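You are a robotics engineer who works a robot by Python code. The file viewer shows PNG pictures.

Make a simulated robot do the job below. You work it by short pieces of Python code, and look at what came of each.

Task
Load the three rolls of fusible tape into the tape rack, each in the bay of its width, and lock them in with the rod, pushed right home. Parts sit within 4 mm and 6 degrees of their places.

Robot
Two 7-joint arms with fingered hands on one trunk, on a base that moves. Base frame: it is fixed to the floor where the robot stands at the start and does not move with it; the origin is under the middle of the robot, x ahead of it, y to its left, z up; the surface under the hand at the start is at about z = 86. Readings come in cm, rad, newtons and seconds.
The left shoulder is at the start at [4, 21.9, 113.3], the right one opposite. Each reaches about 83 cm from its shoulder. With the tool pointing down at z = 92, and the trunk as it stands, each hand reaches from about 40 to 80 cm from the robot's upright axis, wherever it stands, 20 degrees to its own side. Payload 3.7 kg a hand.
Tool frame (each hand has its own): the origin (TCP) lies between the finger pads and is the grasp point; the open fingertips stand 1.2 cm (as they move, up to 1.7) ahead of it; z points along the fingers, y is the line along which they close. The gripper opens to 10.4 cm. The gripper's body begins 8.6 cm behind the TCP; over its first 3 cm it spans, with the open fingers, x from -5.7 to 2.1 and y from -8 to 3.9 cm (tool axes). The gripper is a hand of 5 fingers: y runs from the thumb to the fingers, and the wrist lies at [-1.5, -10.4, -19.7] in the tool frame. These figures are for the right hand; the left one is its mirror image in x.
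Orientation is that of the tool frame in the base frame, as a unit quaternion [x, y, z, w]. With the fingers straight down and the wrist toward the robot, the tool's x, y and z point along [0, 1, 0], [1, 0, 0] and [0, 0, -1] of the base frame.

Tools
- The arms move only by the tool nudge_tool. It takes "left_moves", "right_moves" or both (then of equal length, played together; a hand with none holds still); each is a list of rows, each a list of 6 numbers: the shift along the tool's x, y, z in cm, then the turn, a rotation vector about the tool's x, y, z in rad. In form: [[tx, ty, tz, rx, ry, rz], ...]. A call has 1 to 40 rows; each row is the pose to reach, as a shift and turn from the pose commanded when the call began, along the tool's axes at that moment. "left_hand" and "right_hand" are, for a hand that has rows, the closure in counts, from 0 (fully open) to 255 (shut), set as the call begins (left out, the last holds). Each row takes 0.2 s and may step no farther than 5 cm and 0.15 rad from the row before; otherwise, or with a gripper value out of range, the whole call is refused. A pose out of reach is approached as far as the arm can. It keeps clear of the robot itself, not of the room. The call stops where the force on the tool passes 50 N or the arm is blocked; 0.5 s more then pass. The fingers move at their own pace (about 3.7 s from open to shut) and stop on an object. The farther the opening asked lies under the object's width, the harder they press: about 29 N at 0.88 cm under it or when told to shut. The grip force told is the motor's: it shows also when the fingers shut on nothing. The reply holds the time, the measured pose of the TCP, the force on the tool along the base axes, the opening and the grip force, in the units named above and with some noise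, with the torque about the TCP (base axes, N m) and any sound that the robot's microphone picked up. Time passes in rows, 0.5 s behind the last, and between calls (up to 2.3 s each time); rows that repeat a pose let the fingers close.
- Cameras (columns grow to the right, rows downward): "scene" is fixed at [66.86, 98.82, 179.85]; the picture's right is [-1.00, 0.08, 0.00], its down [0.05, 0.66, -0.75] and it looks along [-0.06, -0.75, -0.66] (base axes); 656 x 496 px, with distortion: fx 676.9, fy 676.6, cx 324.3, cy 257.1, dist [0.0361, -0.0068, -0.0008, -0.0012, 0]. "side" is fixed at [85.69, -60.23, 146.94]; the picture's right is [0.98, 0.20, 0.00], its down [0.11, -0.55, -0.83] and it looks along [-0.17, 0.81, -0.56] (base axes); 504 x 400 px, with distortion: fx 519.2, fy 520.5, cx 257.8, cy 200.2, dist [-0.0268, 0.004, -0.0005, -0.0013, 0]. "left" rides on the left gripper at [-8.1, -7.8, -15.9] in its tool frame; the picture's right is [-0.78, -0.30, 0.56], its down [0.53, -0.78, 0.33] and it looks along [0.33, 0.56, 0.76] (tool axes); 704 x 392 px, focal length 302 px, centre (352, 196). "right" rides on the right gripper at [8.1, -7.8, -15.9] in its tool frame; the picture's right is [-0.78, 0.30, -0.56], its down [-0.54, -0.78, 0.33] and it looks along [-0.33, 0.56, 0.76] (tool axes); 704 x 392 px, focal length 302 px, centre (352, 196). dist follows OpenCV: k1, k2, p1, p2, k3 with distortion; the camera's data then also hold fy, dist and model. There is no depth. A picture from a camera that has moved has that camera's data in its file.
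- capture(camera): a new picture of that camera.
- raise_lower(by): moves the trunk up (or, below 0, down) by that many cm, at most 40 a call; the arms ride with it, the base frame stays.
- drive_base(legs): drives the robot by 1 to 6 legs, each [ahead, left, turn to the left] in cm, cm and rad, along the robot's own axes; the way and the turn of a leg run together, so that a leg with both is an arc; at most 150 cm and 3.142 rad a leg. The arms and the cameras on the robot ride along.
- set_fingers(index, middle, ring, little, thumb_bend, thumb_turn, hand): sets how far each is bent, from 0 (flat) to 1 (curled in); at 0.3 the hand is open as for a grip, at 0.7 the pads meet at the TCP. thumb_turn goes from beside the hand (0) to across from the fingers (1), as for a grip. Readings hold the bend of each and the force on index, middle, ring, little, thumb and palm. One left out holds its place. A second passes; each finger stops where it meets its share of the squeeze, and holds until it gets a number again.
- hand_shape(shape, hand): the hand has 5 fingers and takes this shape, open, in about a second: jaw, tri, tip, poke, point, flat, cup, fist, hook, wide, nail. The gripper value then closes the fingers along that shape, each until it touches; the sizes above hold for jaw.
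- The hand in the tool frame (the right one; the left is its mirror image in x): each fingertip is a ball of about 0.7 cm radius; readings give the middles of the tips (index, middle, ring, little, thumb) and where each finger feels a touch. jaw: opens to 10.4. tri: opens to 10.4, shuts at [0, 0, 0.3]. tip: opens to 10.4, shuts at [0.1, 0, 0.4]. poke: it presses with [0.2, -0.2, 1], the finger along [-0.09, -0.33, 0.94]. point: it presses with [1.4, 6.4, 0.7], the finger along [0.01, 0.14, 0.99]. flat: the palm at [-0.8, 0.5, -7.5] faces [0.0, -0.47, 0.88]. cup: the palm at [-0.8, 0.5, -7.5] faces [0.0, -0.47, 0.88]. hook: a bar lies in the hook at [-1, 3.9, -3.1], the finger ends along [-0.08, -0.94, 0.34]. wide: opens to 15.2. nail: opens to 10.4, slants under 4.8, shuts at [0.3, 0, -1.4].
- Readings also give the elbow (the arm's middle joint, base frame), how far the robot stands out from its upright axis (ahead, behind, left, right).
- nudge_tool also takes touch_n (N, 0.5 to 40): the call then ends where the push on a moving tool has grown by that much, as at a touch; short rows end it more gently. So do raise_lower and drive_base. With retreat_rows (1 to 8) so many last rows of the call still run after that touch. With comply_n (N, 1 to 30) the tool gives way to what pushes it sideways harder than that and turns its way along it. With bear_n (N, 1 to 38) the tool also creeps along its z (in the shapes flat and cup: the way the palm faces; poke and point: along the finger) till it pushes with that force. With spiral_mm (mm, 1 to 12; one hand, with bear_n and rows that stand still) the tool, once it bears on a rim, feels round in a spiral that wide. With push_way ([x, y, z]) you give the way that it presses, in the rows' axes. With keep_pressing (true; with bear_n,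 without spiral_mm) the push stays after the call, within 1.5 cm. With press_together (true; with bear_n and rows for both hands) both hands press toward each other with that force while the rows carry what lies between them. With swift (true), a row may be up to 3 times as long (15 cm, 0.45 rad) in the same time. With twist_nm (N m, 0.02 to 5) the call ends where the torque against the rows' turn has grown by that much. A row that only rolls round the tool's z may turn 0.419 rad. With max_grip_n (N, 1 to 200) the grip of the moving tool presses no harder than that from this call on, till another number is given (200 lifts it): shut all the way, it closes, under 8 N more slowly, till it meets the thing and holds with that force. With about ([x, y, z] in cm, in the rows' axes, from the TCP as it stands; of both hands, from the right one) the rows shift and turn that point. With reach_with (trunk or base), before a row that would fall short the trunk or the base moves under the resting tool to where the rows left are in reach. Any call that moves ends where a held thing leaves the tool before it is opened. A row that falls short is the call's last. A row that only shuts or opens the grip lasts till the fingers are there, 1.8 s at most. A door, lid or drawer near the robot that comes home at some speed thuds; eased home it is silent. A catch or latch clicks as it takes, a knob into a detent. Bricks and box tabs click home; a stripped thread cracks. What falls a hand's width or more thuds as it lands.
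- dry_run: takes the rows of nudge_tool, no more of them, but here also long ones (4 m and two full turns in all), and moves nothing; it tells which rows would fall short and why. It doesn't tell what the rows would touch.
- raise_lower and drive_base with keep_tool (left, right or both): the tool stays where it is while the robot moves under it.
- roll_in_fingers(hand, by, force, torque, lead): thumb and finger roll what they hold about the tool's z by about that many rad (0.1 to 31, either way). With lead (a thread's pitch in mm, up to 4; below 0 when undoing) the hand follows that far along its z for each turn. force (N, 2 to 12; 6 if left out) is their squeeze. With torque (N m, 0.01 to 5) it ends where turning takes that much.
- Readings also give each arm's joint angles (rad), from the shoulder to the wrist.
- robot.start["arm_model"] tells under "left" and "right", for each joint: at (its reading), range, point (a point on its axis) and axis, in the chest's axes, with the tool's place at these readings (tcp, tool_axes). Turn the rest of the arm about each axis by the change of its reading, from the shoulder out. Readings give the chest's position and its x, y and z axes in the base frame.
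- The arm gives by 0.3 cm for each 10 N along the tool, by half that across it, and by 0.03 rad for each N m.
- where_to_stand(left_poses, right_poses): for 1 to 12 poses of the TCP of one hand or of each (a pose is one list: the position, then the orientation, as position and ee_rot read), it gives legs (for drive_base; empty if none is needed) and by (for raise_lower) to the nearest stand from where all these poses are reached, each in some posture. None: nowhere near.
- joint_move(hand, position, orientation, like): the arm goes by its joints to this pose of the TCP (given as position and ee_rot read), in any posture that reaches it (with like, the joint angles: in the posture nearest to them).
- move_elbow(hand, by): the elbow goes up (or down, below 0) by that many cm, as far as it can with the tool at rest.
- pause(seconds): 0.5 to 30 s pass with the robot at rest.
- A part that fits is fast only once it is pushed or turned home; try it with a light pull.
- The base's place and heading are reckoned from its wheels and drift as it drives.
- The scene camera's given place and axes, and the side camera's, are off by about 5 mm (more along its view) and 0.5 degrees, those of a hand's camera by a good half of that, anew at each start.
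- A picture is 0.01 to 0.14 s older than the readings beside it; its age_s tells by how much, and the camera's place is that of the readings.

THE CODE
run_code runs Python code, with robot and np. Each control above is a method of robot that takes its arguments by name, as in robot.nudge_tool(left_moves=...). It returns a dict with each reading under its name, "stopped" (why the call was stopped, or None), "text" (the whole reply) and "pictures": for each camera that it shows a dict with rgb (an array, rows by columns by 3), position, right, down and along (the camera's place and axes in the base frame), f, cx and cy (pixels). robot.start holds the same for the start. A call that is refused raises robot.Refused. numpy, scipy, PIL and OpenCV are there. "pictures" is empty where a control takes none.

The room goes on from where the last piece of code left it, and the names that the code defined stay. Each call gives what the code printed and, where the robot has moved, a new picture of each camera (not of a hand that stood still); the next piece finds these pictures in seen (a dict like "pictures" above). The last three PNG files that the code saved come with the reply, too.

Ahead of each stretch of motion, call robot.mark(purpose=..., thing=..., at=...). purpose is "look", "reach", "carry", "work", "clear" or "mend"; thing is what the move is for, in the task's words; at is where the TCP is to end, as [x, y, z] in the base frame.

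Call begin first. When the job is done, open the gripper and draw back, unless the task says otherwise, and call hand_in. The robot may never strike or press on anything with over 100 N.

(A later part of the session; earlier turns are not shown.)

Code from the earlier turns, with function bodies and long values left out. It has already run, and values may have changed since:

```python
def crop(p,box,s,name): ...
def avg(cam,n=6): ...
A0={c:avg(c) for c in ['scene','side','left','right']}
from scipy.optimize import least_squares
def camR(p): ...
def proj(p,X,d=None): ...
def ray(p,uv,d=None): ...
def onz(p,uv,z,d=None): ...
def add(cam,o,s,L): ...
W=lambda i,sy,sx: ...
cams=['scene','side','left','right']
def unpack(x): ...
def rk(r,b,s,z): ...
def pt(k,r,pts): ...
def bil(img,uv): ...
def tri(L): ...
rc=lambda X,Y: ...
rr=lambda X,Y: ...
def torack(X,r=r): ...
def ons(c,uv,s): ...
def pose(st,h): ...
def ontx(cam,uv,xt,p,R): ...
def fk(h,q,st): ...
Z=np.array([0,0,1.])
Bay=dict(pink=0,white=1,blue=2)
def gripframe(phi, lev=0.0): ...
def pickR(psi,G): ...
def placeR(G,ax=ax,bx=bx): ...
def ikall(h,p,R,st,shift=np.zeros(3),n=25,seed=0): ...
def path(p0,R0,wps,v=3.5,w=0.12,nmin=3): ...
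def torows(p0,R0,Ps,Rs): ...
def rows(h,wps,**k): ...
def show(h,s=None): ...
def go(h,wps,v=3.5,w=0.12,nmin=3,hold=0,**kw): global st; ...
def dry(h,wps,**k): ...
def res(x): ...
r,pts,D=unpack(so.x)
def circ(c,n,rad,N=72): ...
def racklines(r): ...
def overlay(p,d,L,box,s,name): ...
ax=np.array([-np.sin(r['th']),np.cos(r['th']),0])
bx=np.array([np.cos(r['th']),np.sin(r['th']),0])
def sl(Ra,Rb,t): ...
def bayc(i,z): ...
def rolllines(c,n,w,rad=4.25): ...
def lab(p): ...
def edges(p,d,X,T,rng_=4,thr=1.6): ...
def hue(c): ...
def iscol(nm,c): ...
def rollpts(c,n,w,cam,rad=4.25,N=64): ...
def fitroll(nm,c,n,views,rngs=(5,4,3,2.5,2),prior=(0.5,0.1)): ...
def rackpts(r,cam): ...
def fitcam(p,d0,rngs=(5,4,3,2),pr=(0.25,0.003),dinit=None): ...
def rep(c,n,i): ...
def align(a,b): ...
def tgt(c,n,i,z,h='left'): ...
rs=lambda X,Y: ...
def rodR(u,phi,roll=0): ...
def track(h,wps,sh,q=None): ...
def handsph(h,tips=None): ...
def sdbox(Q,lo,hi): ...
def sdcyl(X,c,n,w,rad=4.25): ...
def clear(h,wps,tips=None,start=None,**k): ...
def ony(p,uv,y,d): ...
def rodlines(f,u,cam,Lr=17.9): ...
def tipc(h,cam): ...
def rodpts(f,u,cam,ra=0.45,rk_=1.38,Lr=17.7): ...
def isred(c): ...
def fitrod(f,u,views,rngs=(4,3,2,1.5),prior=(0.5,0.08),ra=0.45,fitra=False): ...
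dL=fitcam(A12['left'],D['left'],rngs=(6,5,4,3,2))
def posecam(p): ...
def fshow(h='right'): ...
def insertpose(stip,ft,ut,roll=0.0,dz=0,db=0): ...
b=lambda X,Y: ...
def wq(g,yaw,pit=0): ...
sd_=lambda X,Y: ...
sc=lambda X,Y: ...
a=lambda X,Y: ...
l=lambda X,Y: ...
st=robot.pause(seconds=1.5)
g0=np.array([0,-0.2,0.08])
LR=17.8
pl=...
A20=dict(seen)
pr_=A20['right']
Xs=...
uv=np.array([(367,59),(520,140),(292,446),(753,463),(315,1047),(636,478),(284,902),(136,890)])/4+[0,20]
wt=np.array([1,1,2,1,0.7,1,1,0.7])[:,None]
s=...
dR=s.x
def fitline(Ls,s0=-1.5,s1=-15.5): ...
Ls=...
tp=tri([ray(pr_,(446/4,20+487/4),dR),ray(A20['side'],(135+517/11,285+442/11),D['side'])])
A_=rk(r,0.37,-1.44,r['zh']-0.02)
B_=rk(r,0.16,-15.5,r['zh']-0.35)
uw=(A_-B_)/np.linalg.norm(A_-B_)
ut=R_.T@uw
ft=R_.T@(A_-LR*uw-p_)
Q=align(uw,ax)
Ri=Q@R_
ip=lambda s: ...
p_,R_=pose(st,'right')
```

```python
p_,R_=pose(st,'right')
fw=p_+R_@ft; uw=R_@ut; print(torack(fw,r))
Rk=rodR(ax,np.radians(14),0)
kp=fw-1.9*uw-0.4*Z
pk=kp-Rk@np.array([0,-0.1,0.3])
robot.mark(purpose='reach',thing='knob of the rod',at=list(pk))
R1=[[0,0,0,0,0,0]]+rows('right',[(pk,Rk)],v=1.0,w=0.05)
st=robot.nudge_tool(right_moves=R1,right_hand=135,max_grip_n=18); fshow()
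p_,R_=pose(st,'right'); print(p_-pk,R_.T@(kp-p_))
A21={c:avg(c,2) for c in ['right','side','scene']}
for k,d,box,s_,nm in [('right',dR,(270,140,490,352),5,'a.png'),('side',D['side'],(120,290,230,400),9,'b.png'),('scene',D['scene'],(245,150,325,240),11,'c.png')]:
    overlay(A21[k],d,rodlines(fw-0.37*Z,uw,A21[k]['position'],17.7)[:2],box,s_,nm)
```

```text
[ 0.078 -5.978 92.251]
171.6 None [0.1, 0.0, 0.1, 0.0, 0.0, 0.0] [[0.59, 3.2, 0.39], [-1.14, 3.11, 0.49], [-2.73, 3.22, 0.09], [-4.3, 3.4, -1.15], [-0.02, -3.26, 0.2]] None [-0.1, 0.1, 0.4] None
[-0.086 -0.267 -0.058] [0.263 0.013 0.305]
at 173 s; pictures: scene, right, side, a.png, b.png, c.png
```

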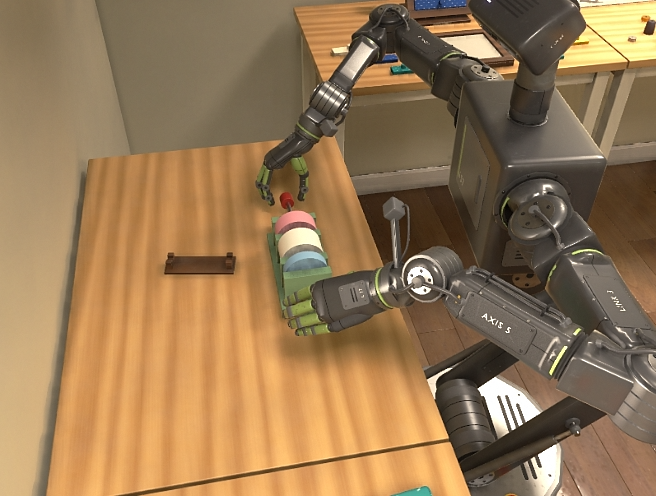

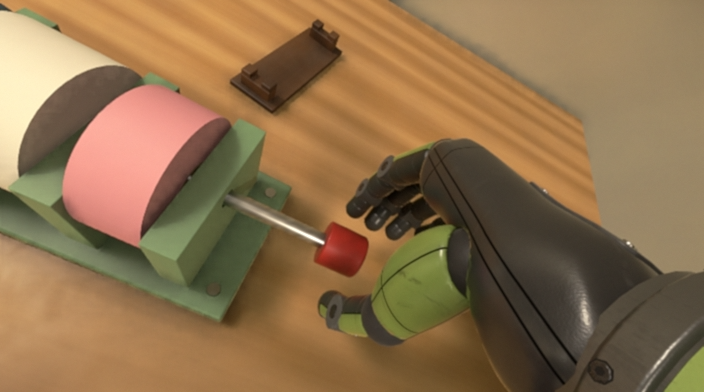

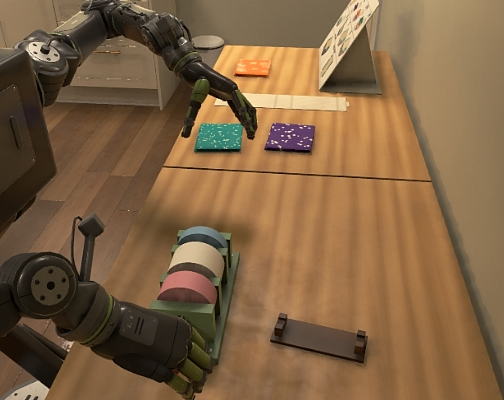

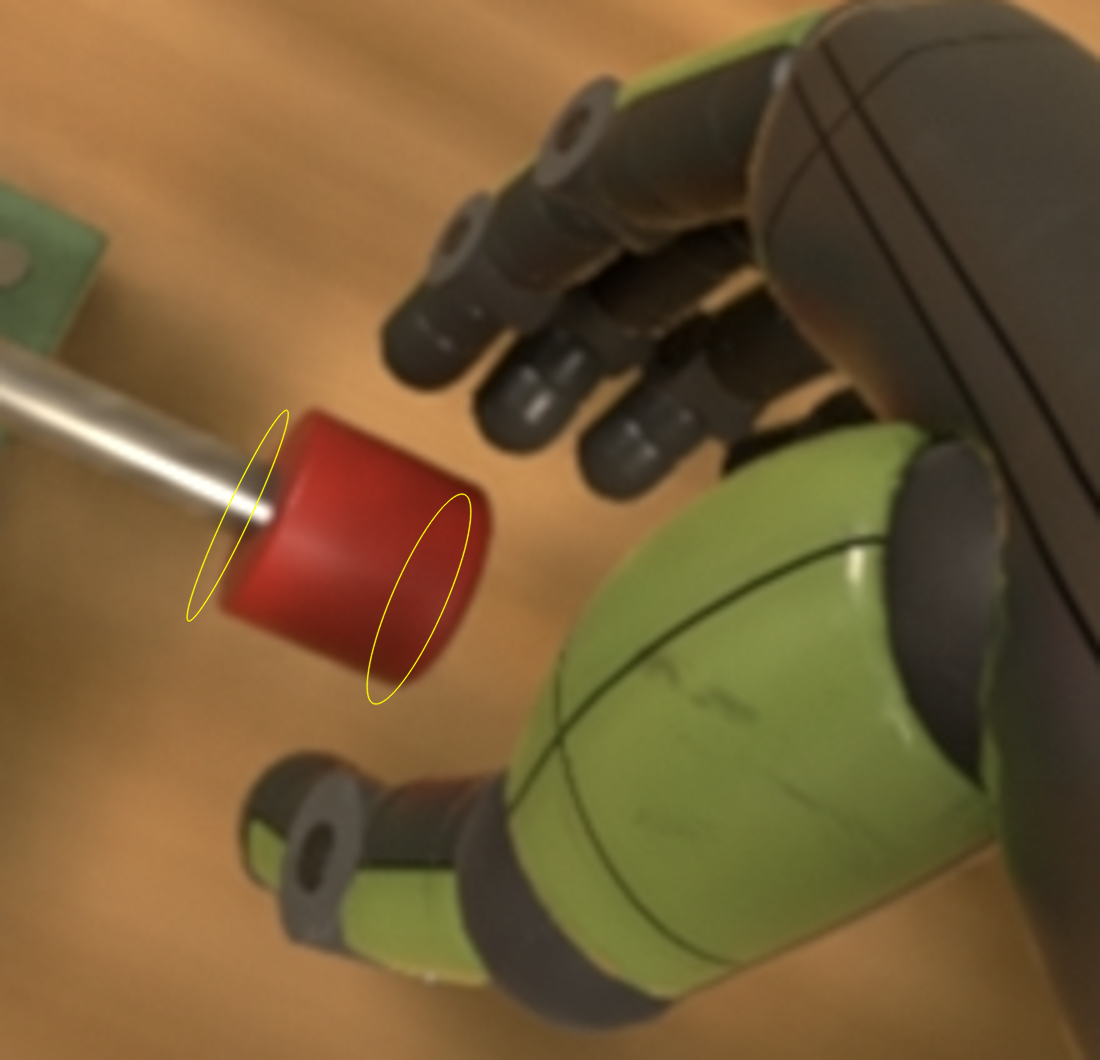

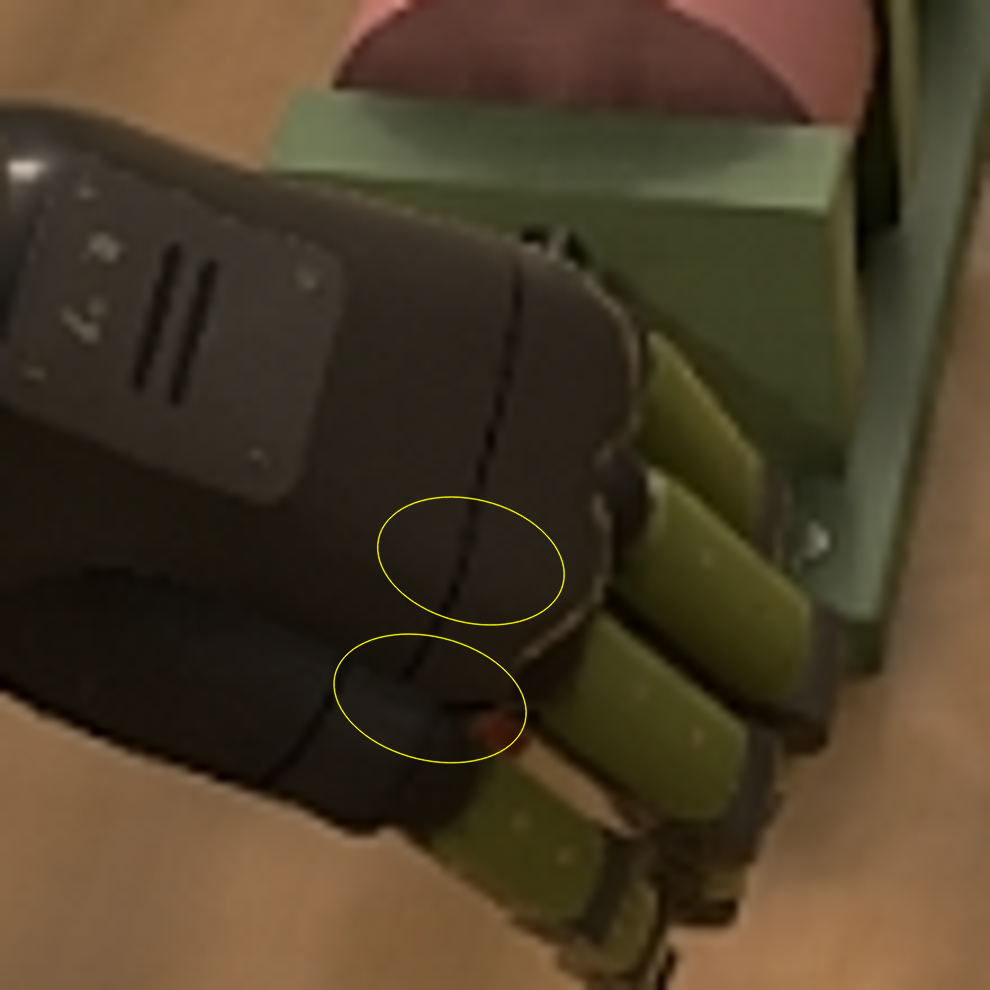

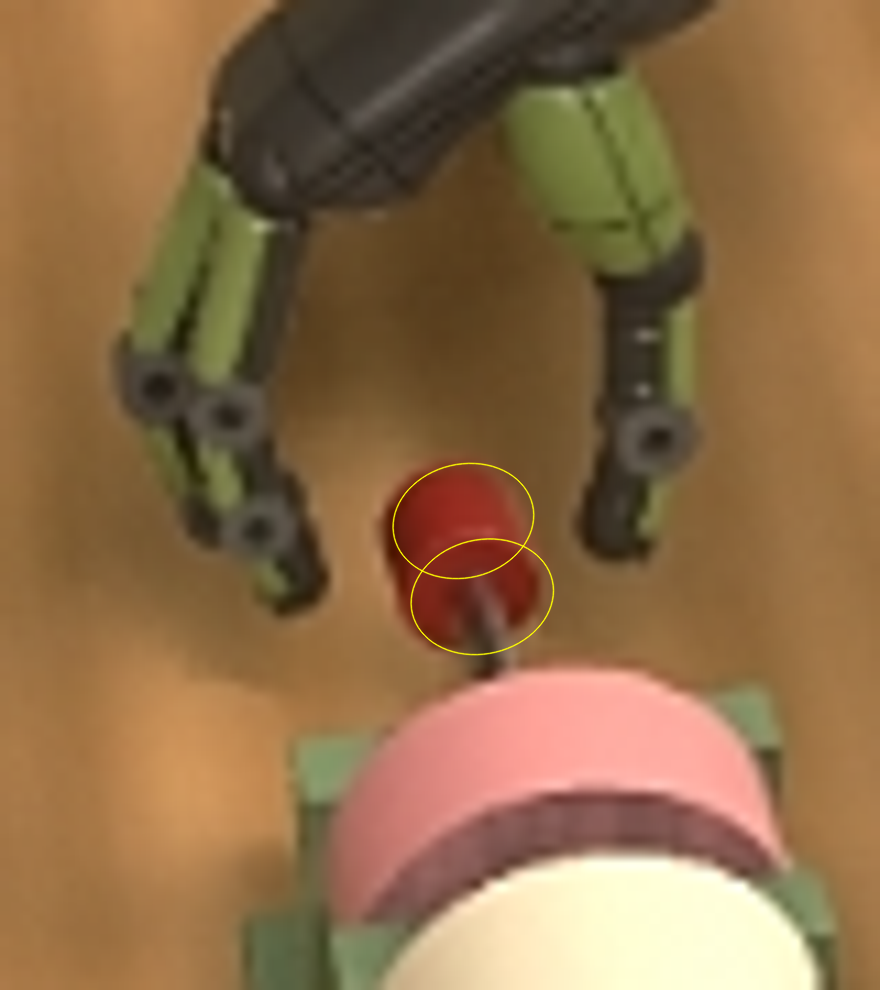

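```python
dR2=fitcam(A21['right'],dR,rngs=(5,4,3,2))
kq=tri([ray(A21['right'],(270+354/5,140+548/5),dR2),ray(A21['scene'],(245+462/11,150+556/11),D['scene'])]); print(torack(kq[0],r),kq[1])
kt=R_.T@(kq[0]-camR(A21['right']).T@(dR2-D['right'])[:3]-p_); print('knob centre in tool',kt)
c_,v_=ray(A21['right'],(270+354/5,140+548/5),D['right']); kt=R_.T@(c_+v_*np.linalg.norm(kq[0]-c_)-p_); print(kt)
if 0.1<kt[0]<0.85 and abs(kt[2]-0.45)<0.4:
    st=robot.set_fingers(index=0.68,middle=0.68,thumb_bend=0.68,hand='right'); fshow()
    st=robot.pause(seconds=0.5); fshow()
```

```text
cam n 222 med 0.46381050196042223 shift [-0.066 -0.084 -0.379] rot [-0.008  0.011 -0.001]
[ 0.217 -7.293 91.879] [np.float64(0.08), np.float64(0.08)]
knob centre in tool [ 0.877  0.08  -0.065]
[0.529 0.155 0.279]
176.4 None [4.1, 4.2, 0.0, 0.0, 12.6, 0.0] [[0.71, 2.08, 0.61], [-1.02, 1.62, 0.54], [-2.73, 3.22, 0.09], [-4.3, 3.4, -1.15], [0.11, -1.55, 0.52]] [[0.69, 1.66, 0.48], [-0.7, 1.47, 0.62], None, None, [0.21, -0.97, 0.45]] [-5.8, -2.8, 1.3] [-3.0, -1.0, 0.44]
177.1 None [2.9, 5.0, 0.0, 0.0, 8.1, 0.1] [[0.58, 2.02, 0.59], [-1.07, 1.35, 0.65], [-2.73, 3.22, 0.09], [-4.3, 3.4, -1.15], [-0.12, -1.76, 0.5]] [[0.72, 1.36, 0.53], [-0.73, 1.15, 0.56], None, None, [0.03, -1.22, 0.47]] [-1.9, 0.5, 0.3] [-2.28, -1.23, 0.65]
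at 177 s; pictures: scene, right, side
```

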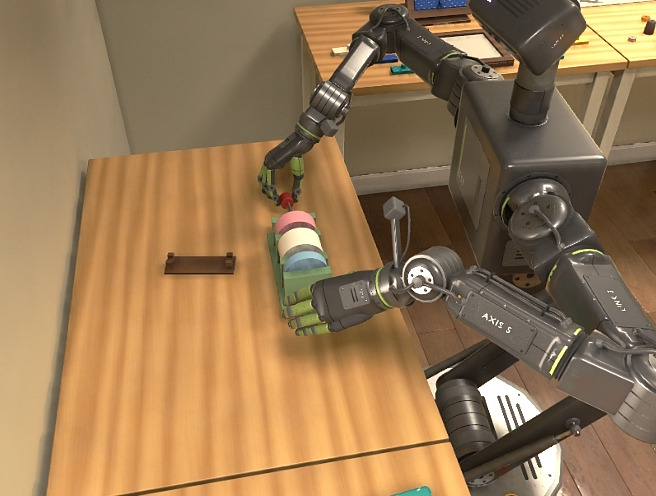

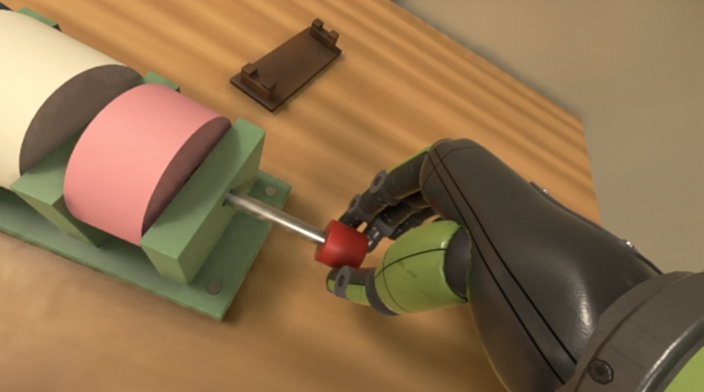

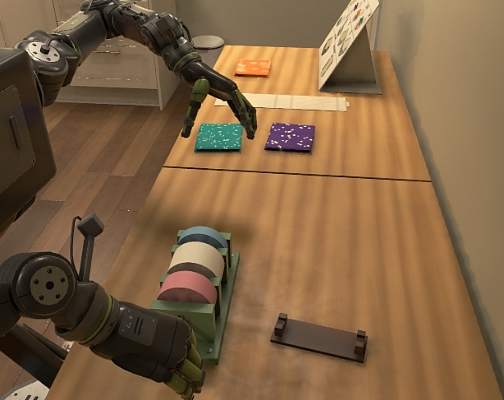

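```python
p_,R_=pose(st,'right'); pk0=p_.copy()
off=-0.22*bx+0.2*Z
robot.mark(purpose='work',thing='rod',at=list(p_+off+6.1*ax))
go('right',[(p_+off+0.5*ax,R_),(p_+off+6.5*ax,R_)],v=0.35,touch_n=10); show('right')
p_,R_=pose(st,'right'); print('pushed',(p_-pk0)@ax); print(st['text'][-400:])
```

```text
rows 21 err [ 0.125 -0.352  0.12 ] [ 0.003 -0.003 -0.   ] stopped None
t 182.3 stopped None
  right_position [64.77, -13.53, 92.37]
  right_ee_rot [0.665, 0.737, 0.084, -0.089]
  right_wrist_force [0.3, -6.6, -0.9]
  right_moment [-0.01, -0.01, -0.15]
  right_gripper_width 2.35
  right_finger_force 8.4
  right_shape fingers
  right_bend [0.59, 0.64, 0.51, 0.51, 0.67, 1.0]
  right_finger forces [2.6, 8.9, 0.1, 0.0, 5.7, 0.0]
  right_fingertips [[0.6, 1.86, 0.58], [-1.19, 1.48, 0.57], [-2.73, 3.22, 0.09], [-4.3, 3.4, -1.15], [-0.19, -1.77, 0.54]]
  right_touch [[0.72, 1.47, 0.44], [-0.84, 1.17, 0.64], None, None, [-0.24, -1.23, 0.42]]
  right_joint angles [1.742, 1.007, -1.859, 2.307, -2.215, 1.016, -1.644]
  right_elbow [44.68, -47.8, 116.14]
  right joints allow a turn about the tool's z of [5.411, -0.524]
  trunk travel left (down, up) [-37.1, 10.0]
  robot x, y, heading [22.92, -0.36, -0.003]
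  chest position [22.61, -0.22, 113.35]
pushed 6.137058069355941
[1.742, 1.007, -1.859, 2.307, -2.215, 1.016, -1.644]
right_elbow: [44.68, -47.8, 116.14]
right joints allow a turn about the tool's z of: [5.411, -0.524]
trunk travel left (down, up): [-37.1, 10.0]
robot x, y, heading: [22.92, -0.36, -0.003]
stands out: [48.6, 36.2, 60.5, 54.6]
chest position: [22.61, -0.22, 113.35]
chest axes: [[1.0, -0.0018, -0.0005], [0.0018, 1.0, 0.001], [0.0005, -0.001, 1.0]]
at 182 s; pictures: scene, right, side
```

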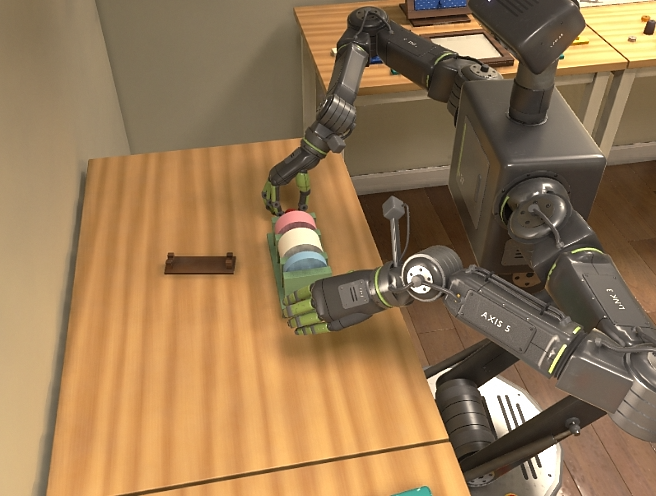

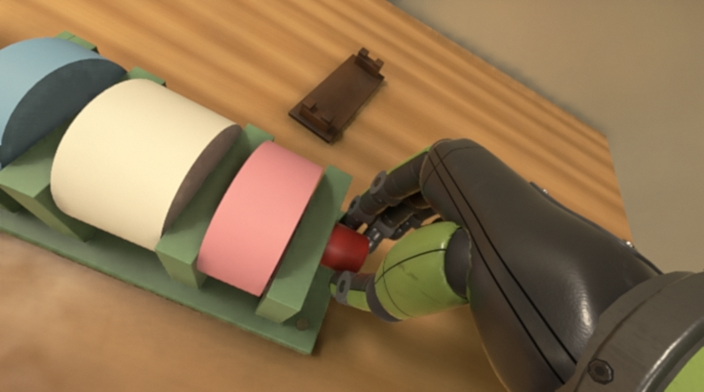

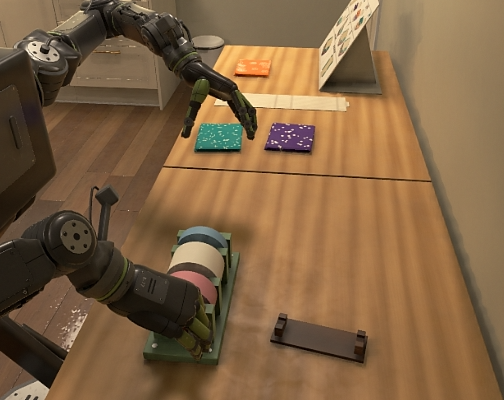

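```python
A22={c:avg(c,2) for c in ['right','side','scene']}
dR3=fitcam(A22['right'],dR,rngs=(5,4,3,2))
fh=rk(r,0,0,r['zh'])
overlay(A22['right'],dR3,rodlines(fh,ax,A22['right']['position'])[:2]+racklines(r),(230,140,440,370),5,'a.png')
crop(A22['right'],(290,190,400,300),10,'b.png')
overlay(A21['right'],dR2,rodlines(rk(r,0.217,-6.04,91.9),ax,A21['right']['position'])[:2]+racklines(r),(120,100,400,340),4,'c.png')
```

```text
cam n 271 med 0.43454485098488715 shift [ 0.022 -0.176 -0.208] rot [-0.008  0.008  0.002]
at 186 s; pictures: a.png, b.png, c.png
```

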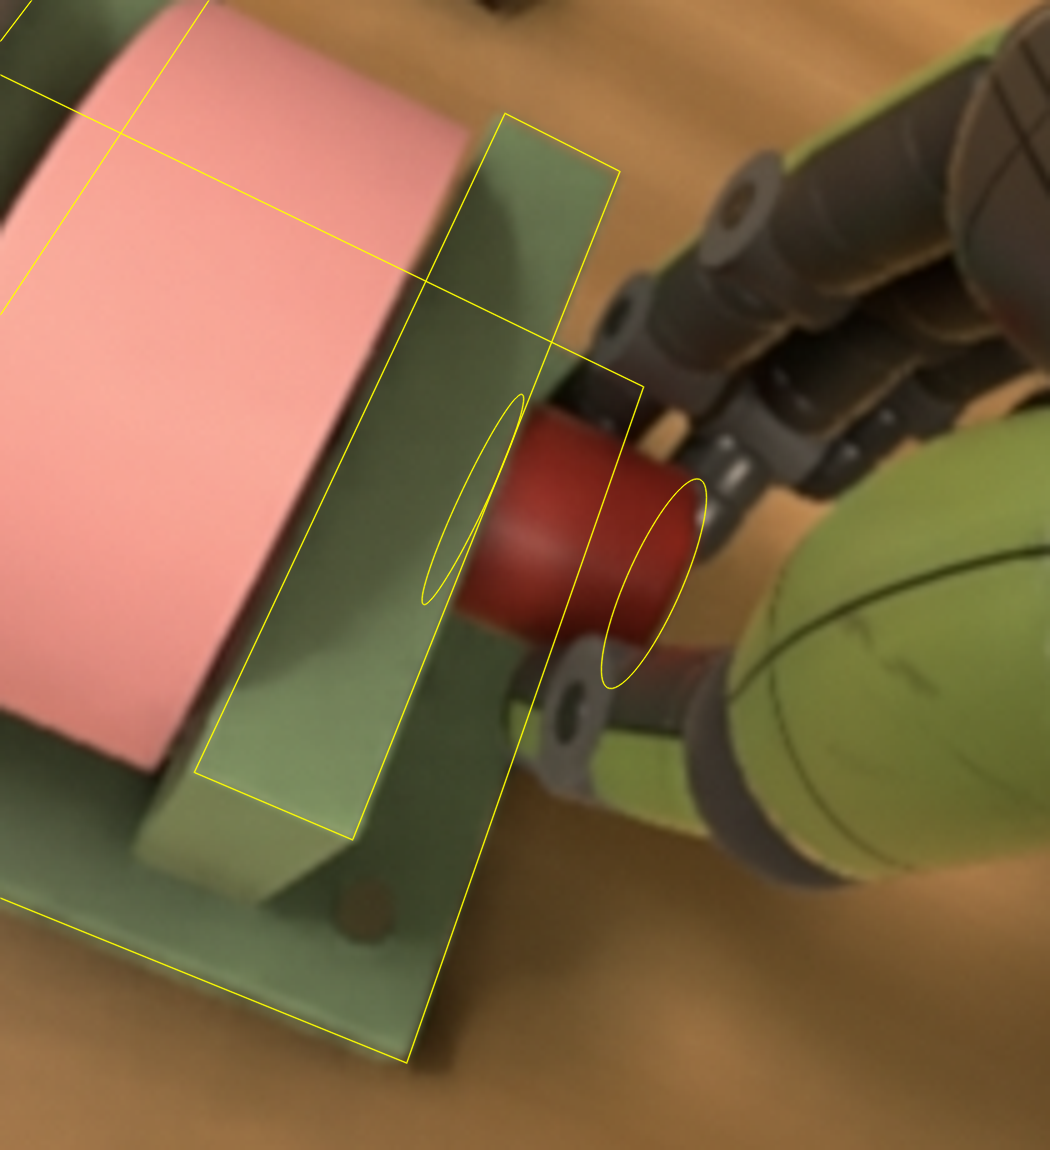

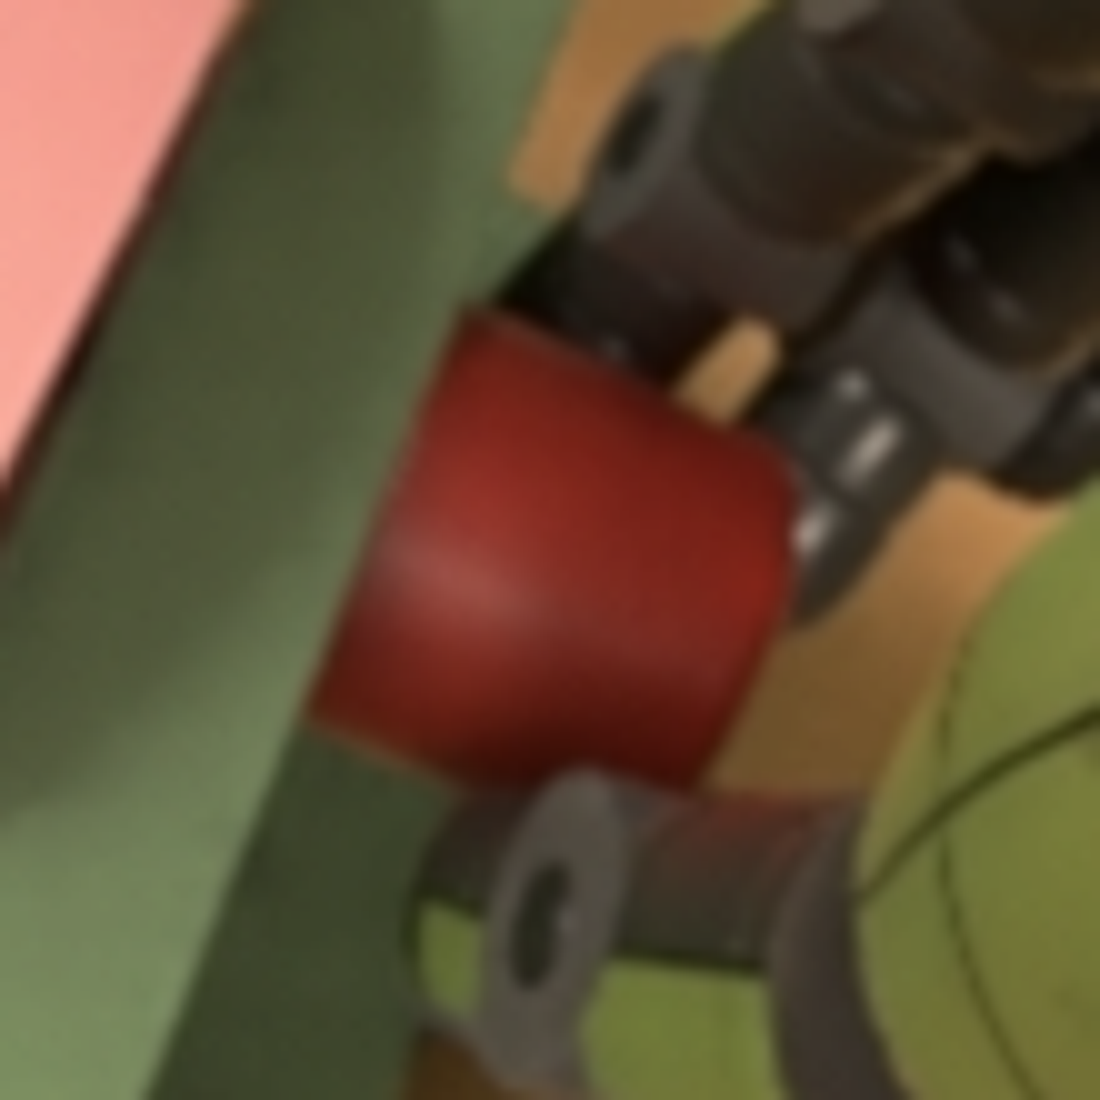

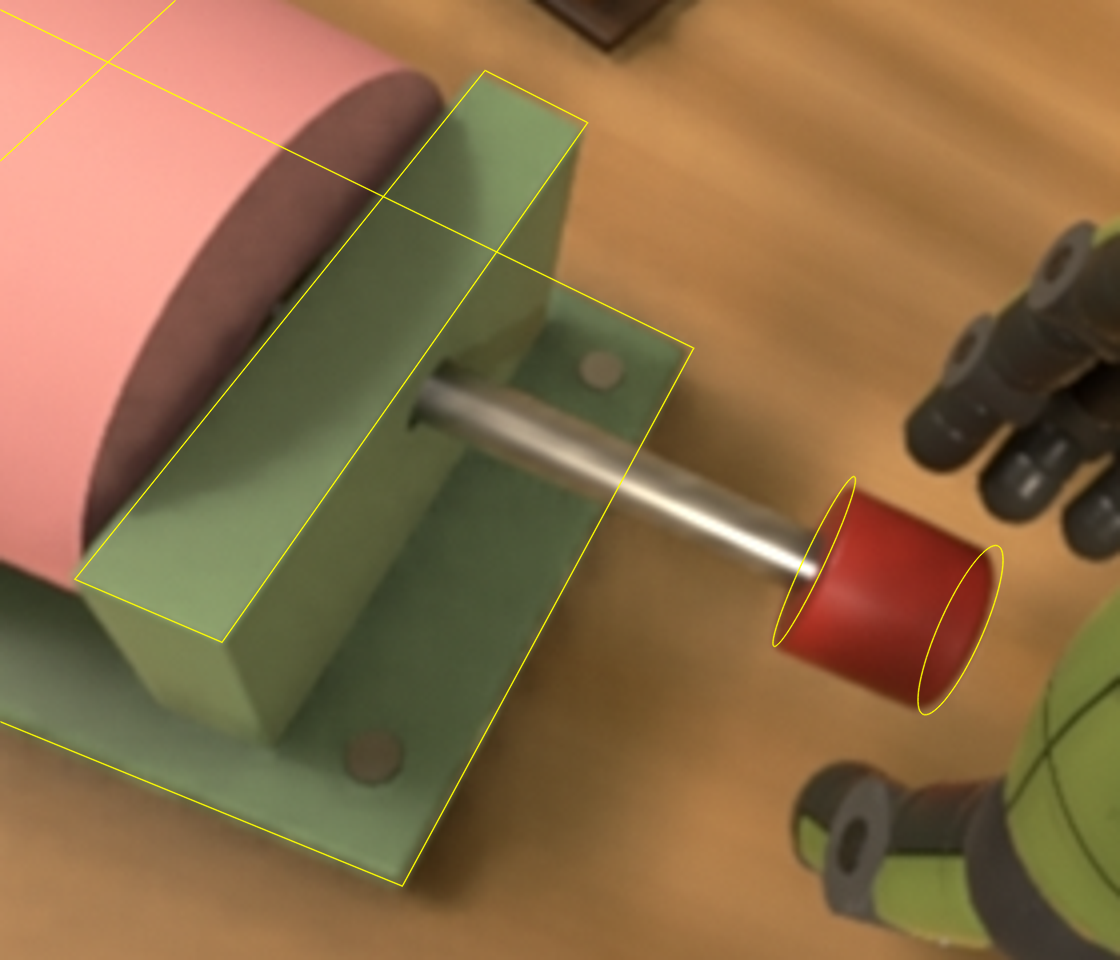

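```python
p_,R_=pose(st,'right')
robot.mark(purpose='work',thing='rod',at=list(p_+0.2*ax))
st=robot.nudge_tool(right_moves=[list(R_.T@(ax*d))+[0,0,0] for d in (0.12,0.24,0.35)],touch_n=10); fshow()
print((pose(st,'right')[0]-pk0)@ax,[k for k in st if 'sound' in k or 'click' in k],'click' in st['text'])
q=robot.capture(camera='right')['pictures']['right']; dR4=fitcam(q,dR,rngs=(5,4,3,2))
overlay(q,dR4,rodlines(fh,ax,q['position'])[:2]+racklines(r),(230,140,440,370),5,'a.png')
```

```text
186.7 None [3.0, 12.0, 0.0, 0.1, 12.3, 0.0] [[0.6, 1.86, 0.58], [-1.19, 1.48, 0.57], [-2.73, 3.22, 0.09], [-4.3, 3.4, -1.15], [-0.43, -1.71, 0.54]] [[0.59, 1.44, 0.41], [-0.77, 1.22, 0.57], None, None, [-0.35, -1.21, 0.39]] [-4.6, -12.2, -1.4] None
6.136473889624469 [] False
cam n 273 med 0.3948049104287086 shift [-0.058 -0.135 -0.125] rot [-0.005  0.009 -0.001]
at 187 s; pictures: scene, side, a.png
```

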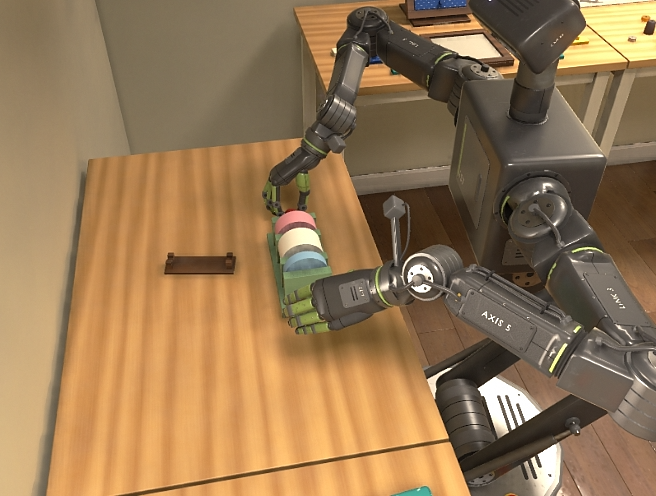

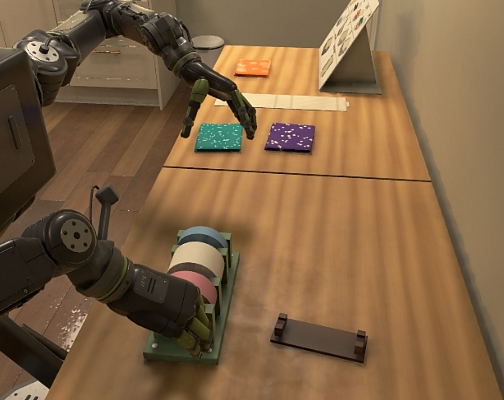

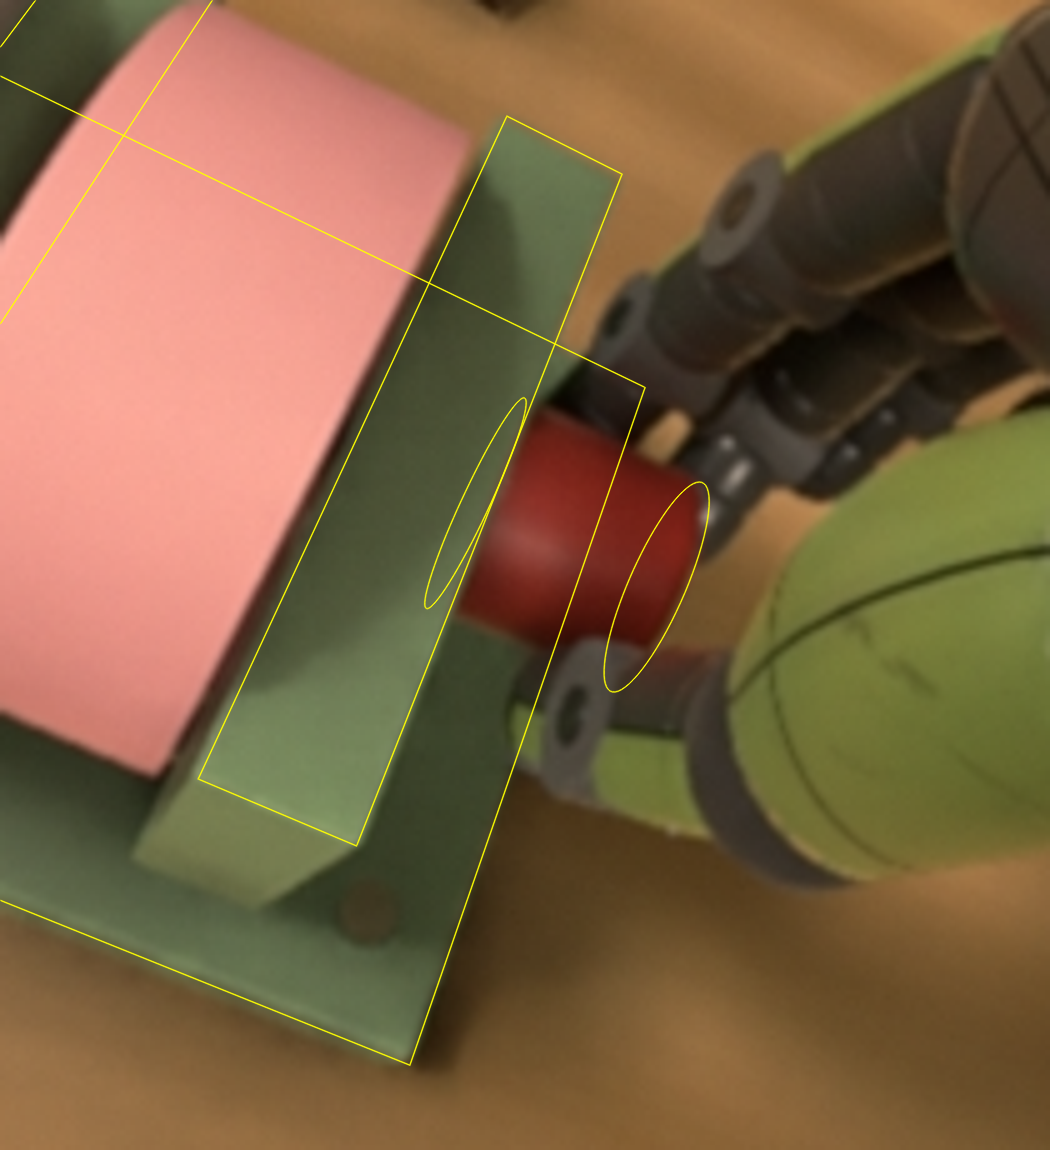

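```python
p_,R_=pose(st,'right')
pend=p_-11*ax+13*Z
robot.mark(purpose='clear',thing='rod',at=list(pend))
b1=list(R_.T@(-0.45*ax))+[0,0,0]
Ps,Rs=path(p_-0.45*ax,R_,[(p_-3.5*ax+3.5*Z,R_),(pend,R_)],v=2.5)
R1=[list(R_.T@(-0.3*ax))+[0,0,0]]+[b1]*4+torows(p_,R_,Ps,Rs)
st=robot.nudge_tool(right_moves=R1,right_hand=0); fshow()
A23={c:avg(c,4) for c in cams}
dRf=fitcam(A23['right'],dR,rngs=(5,4,3,2)); dLf=fitcam(A23['left'],D['left'],rngs=(6,5,4,3,2))
vw=[(A23['right'],dRf),(A23['left'],dLf),(A23['side'],D['side']),(A23['scene'],D['scene'])]
L=rodlines(fh-0.1*Z,ax,A23['right']['position'])[:2]
for nm in ['pink','white','blue']:
    c,n=fitroll(nm,bayc(Bay[nm],91.9),-ax,vw,rngs=(3,2.5,2)); print(nm,end=' '); rep(c,n,Bay[nm])
overlay(A23['side'],D['side'],L,(130,215,250,370),7,'a.png')
crop(A23['right'],(0,60,340,340),4,'b.png')
crop(A23['left'],(430,190,704,370),5,'c.png')
print([onz(A23['scene'],uv,85.9,D['scene']) for uv in [(164,274.5),(235,273)]],[onz(A0['scene'],uv,85.9,D['scene']) for uv in [(174.5,274.6),(243.8,265.6)]])
```

```text
190.6 None [0.0, 0.0, 0.0, 0.1, 0.0, 0.1] [[0.59, 5.96, 0.32], [-1.11, 5.89, 0.38], [-2.73, 5.9, 0.07], [-4.23, 5.6, -1.73], [-0.06, -5.89, 0.09]] None [-0.2, 0.8, -0.6] None
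cam n 277 med 0.38230320800582557 shift [-0.159 -0.317 -0.671] rot [-0.011  0.013 -0.008]
cam n 365 med 0.26180205475926904 shift [-0.09   0.023 -0.271] rot [-0.001  0.001  0.001]
n [np.int64(65), np.int64(60), np.int64(26), np.int64(55)] med 0.266197879416267 sd [0.008 0.015 0.009 0.011 0.1   0.003]
pink b 0.01 ds 0.10 z 91.78  yaw -0.008 pitch -0.003
n [np.int64(52), np.int64(67), np.int64(60), np.int64(54)] med 0.28244382608900165 sd [0.01  0.015 0.01  0.011 0.099 0.003]
white b 0.03 ds -0.06 z 91.79  yaw 0.007 pitch -0.002
n [np.int64(12), np.int64(64), np.int64(48), np.int64(60)] med 0.1341264845701345 sd [0.011 0.024 0.01  0.012 0.1   0.004]
blue b -0.01 ds -0.06 z 91.83  yaw -0.009 pitch -0.006
[array([91.424, -4.033, 85.9  ]), array([77.109, -3.237, 85.9  ])] [array([89.307, -3.819, 85.9  ]), array([75.342, -5.327, 85.9  ])]
at 195 s; pictures: scene, right, side, a.png, b.png, c.png
```

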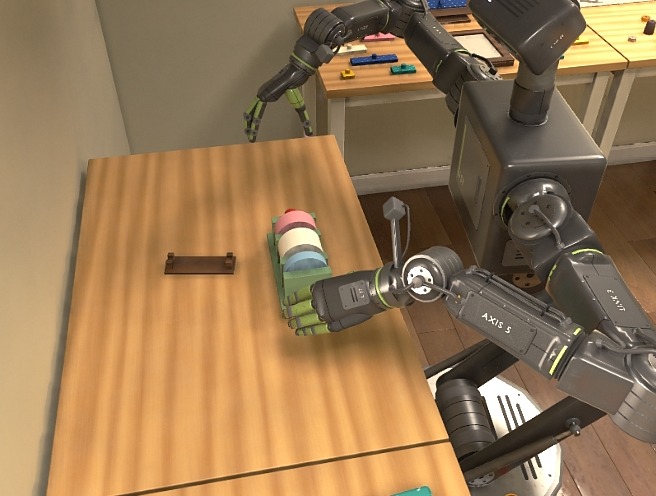

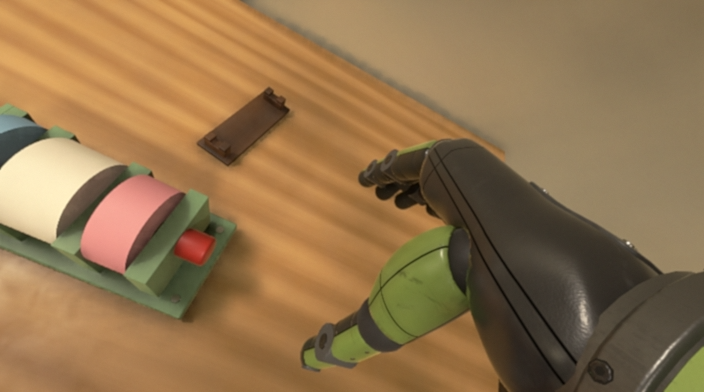

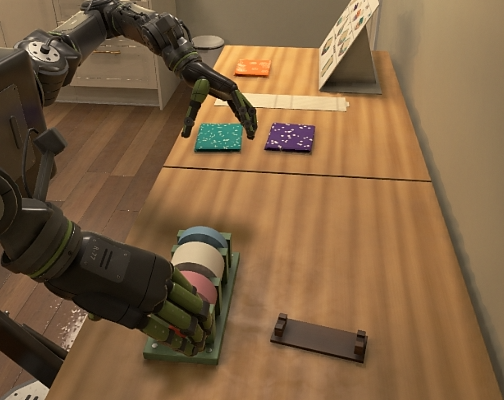

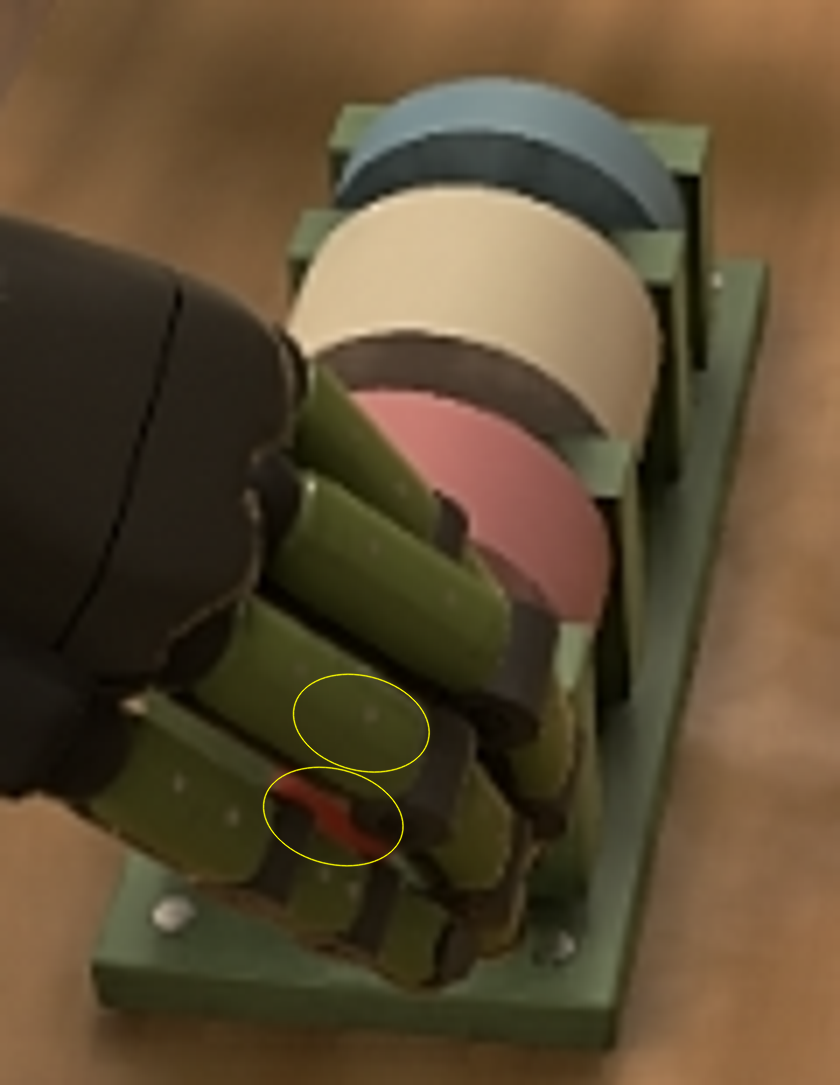

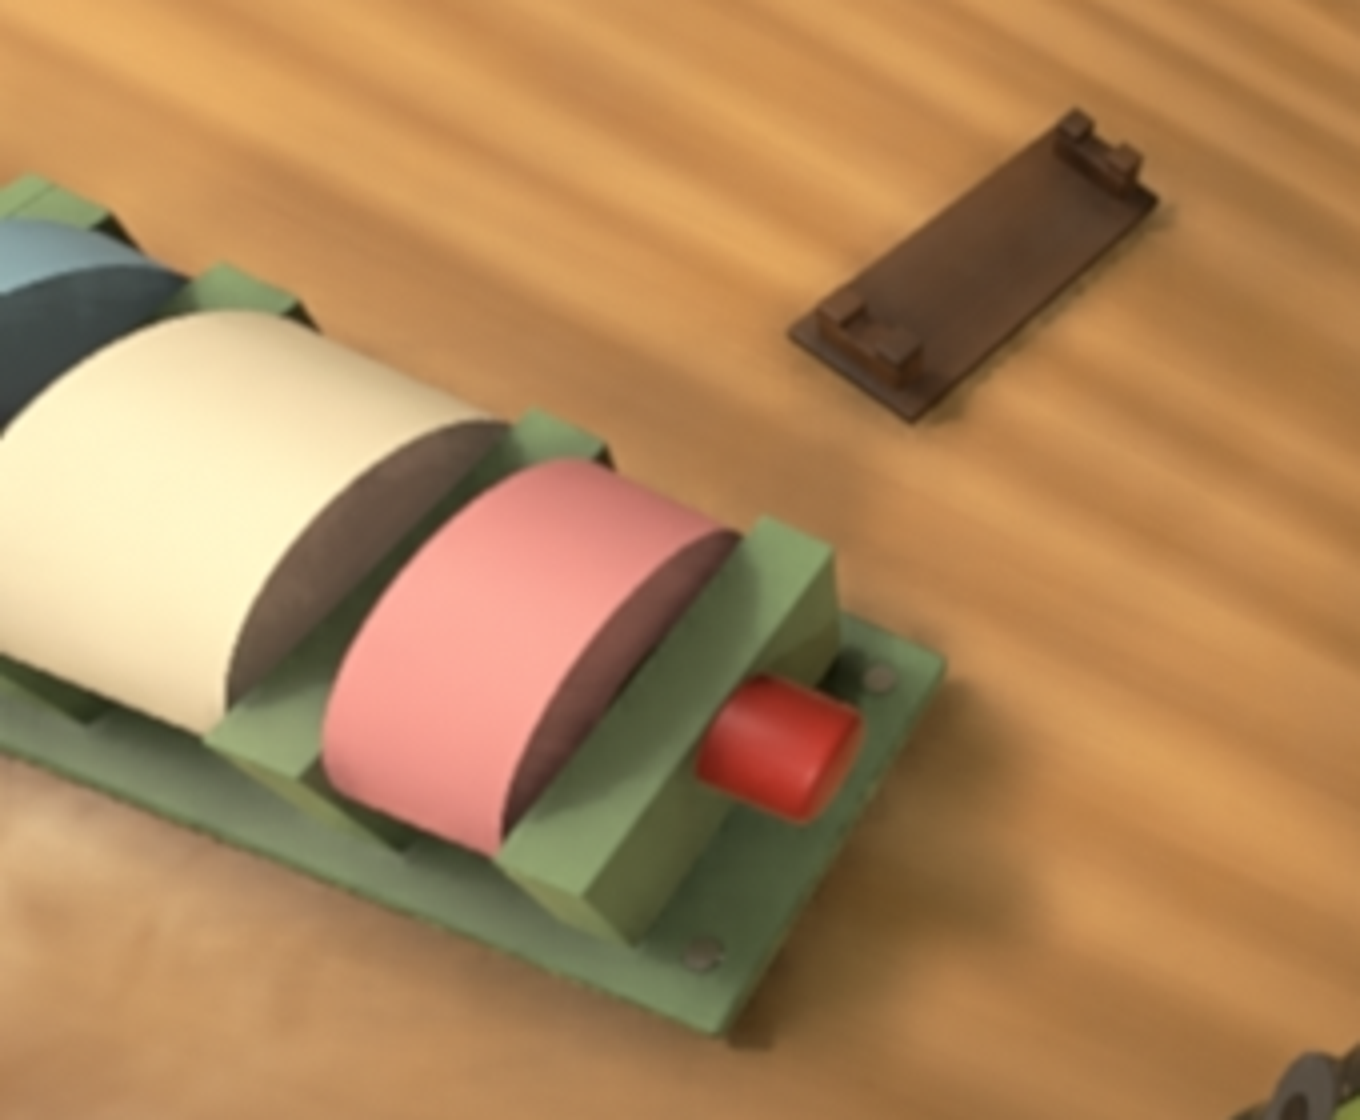

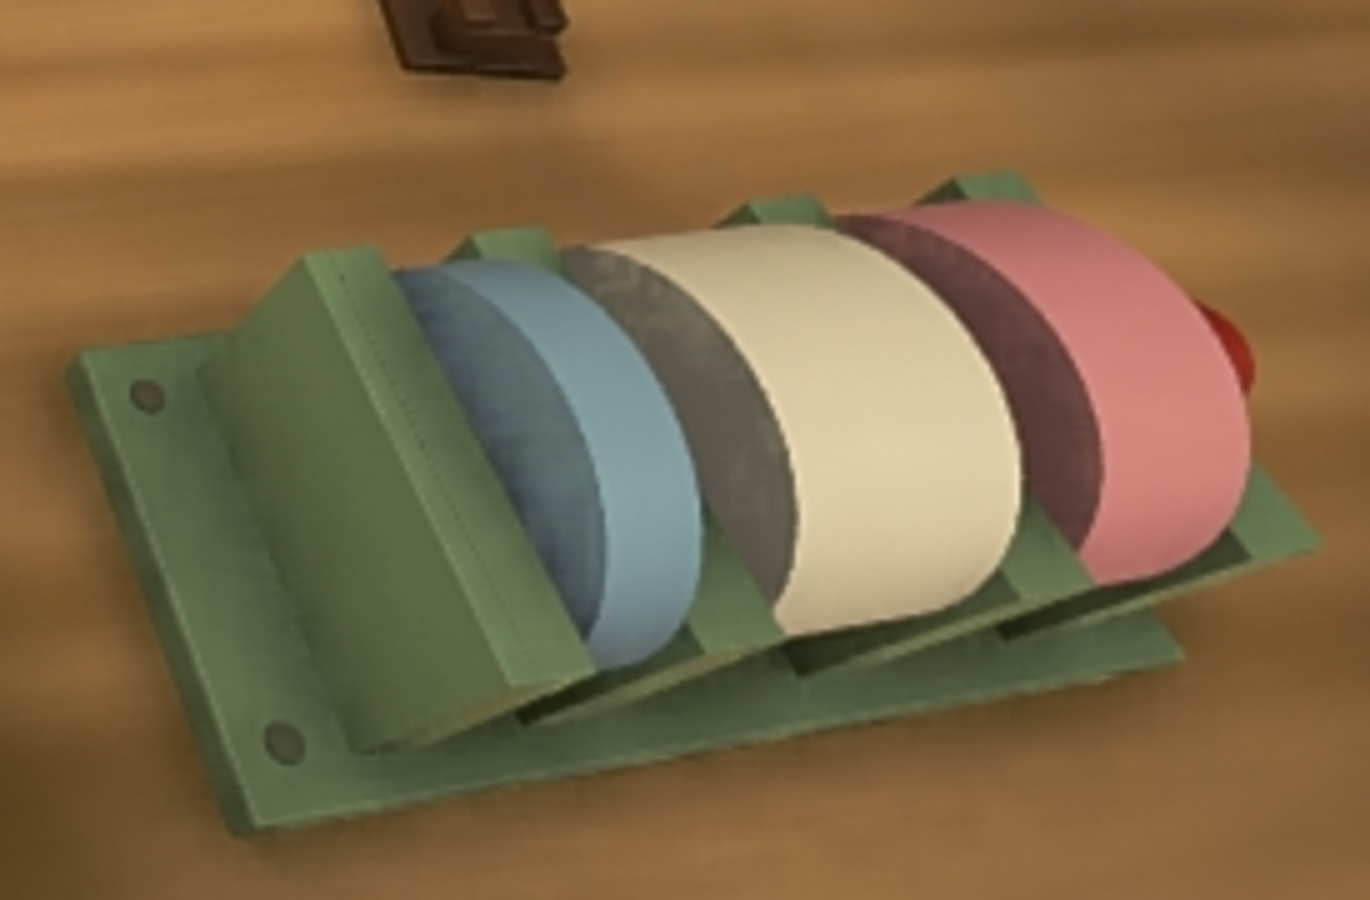

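```python
pr_=A23['right']
Xs=np.array([pt(W(0,1,1),r,pts),pt(W(0,0,1),r,pts),pt(W(0,0,-1),r,pts),pt(W(0,1,-1),r,pts),pt(('B',1,0,1),r,pts),pt(('B',1,0,-1),r,pts),pts['s01'],pts['s0m']])
uv=np.array([(764,516),(834,548),(580,897),(497,858),(947,656),(722,1033),(879,678),(702,954)])/4+[0,60]
s=least_squares(lambda d:np.r_[(proj(pr_,Xs,d)-uv).ravel()/0.5,(d-D['right'])[:3]/0.3,(d-D['right'])[3:]/0.005],D['right'].copy()); dF=s.x
print(np.abs(proj(pr_,Xs,dF)-uv).max())
overlay(pr_,dF,rodlines(fh-0.13*Z,ax,pr_['position'])[:2]+racklines(r)[:1],(140,190,250,300),10,'a.png')
overlay(A23['left'],dLf,rodlines(fh-0.13*Z,ax,A23['left']['position'])[:2],(630,220,704,310),11,'b.png')
print(torack(onz(pr_,(779/4,60+748/4),r['zh']-0.13,dF),r))
```

```text
0.9289250682629131
[ 0.023 -1.245 92.006]
at 195 s; pictures: a.png, b.png
```

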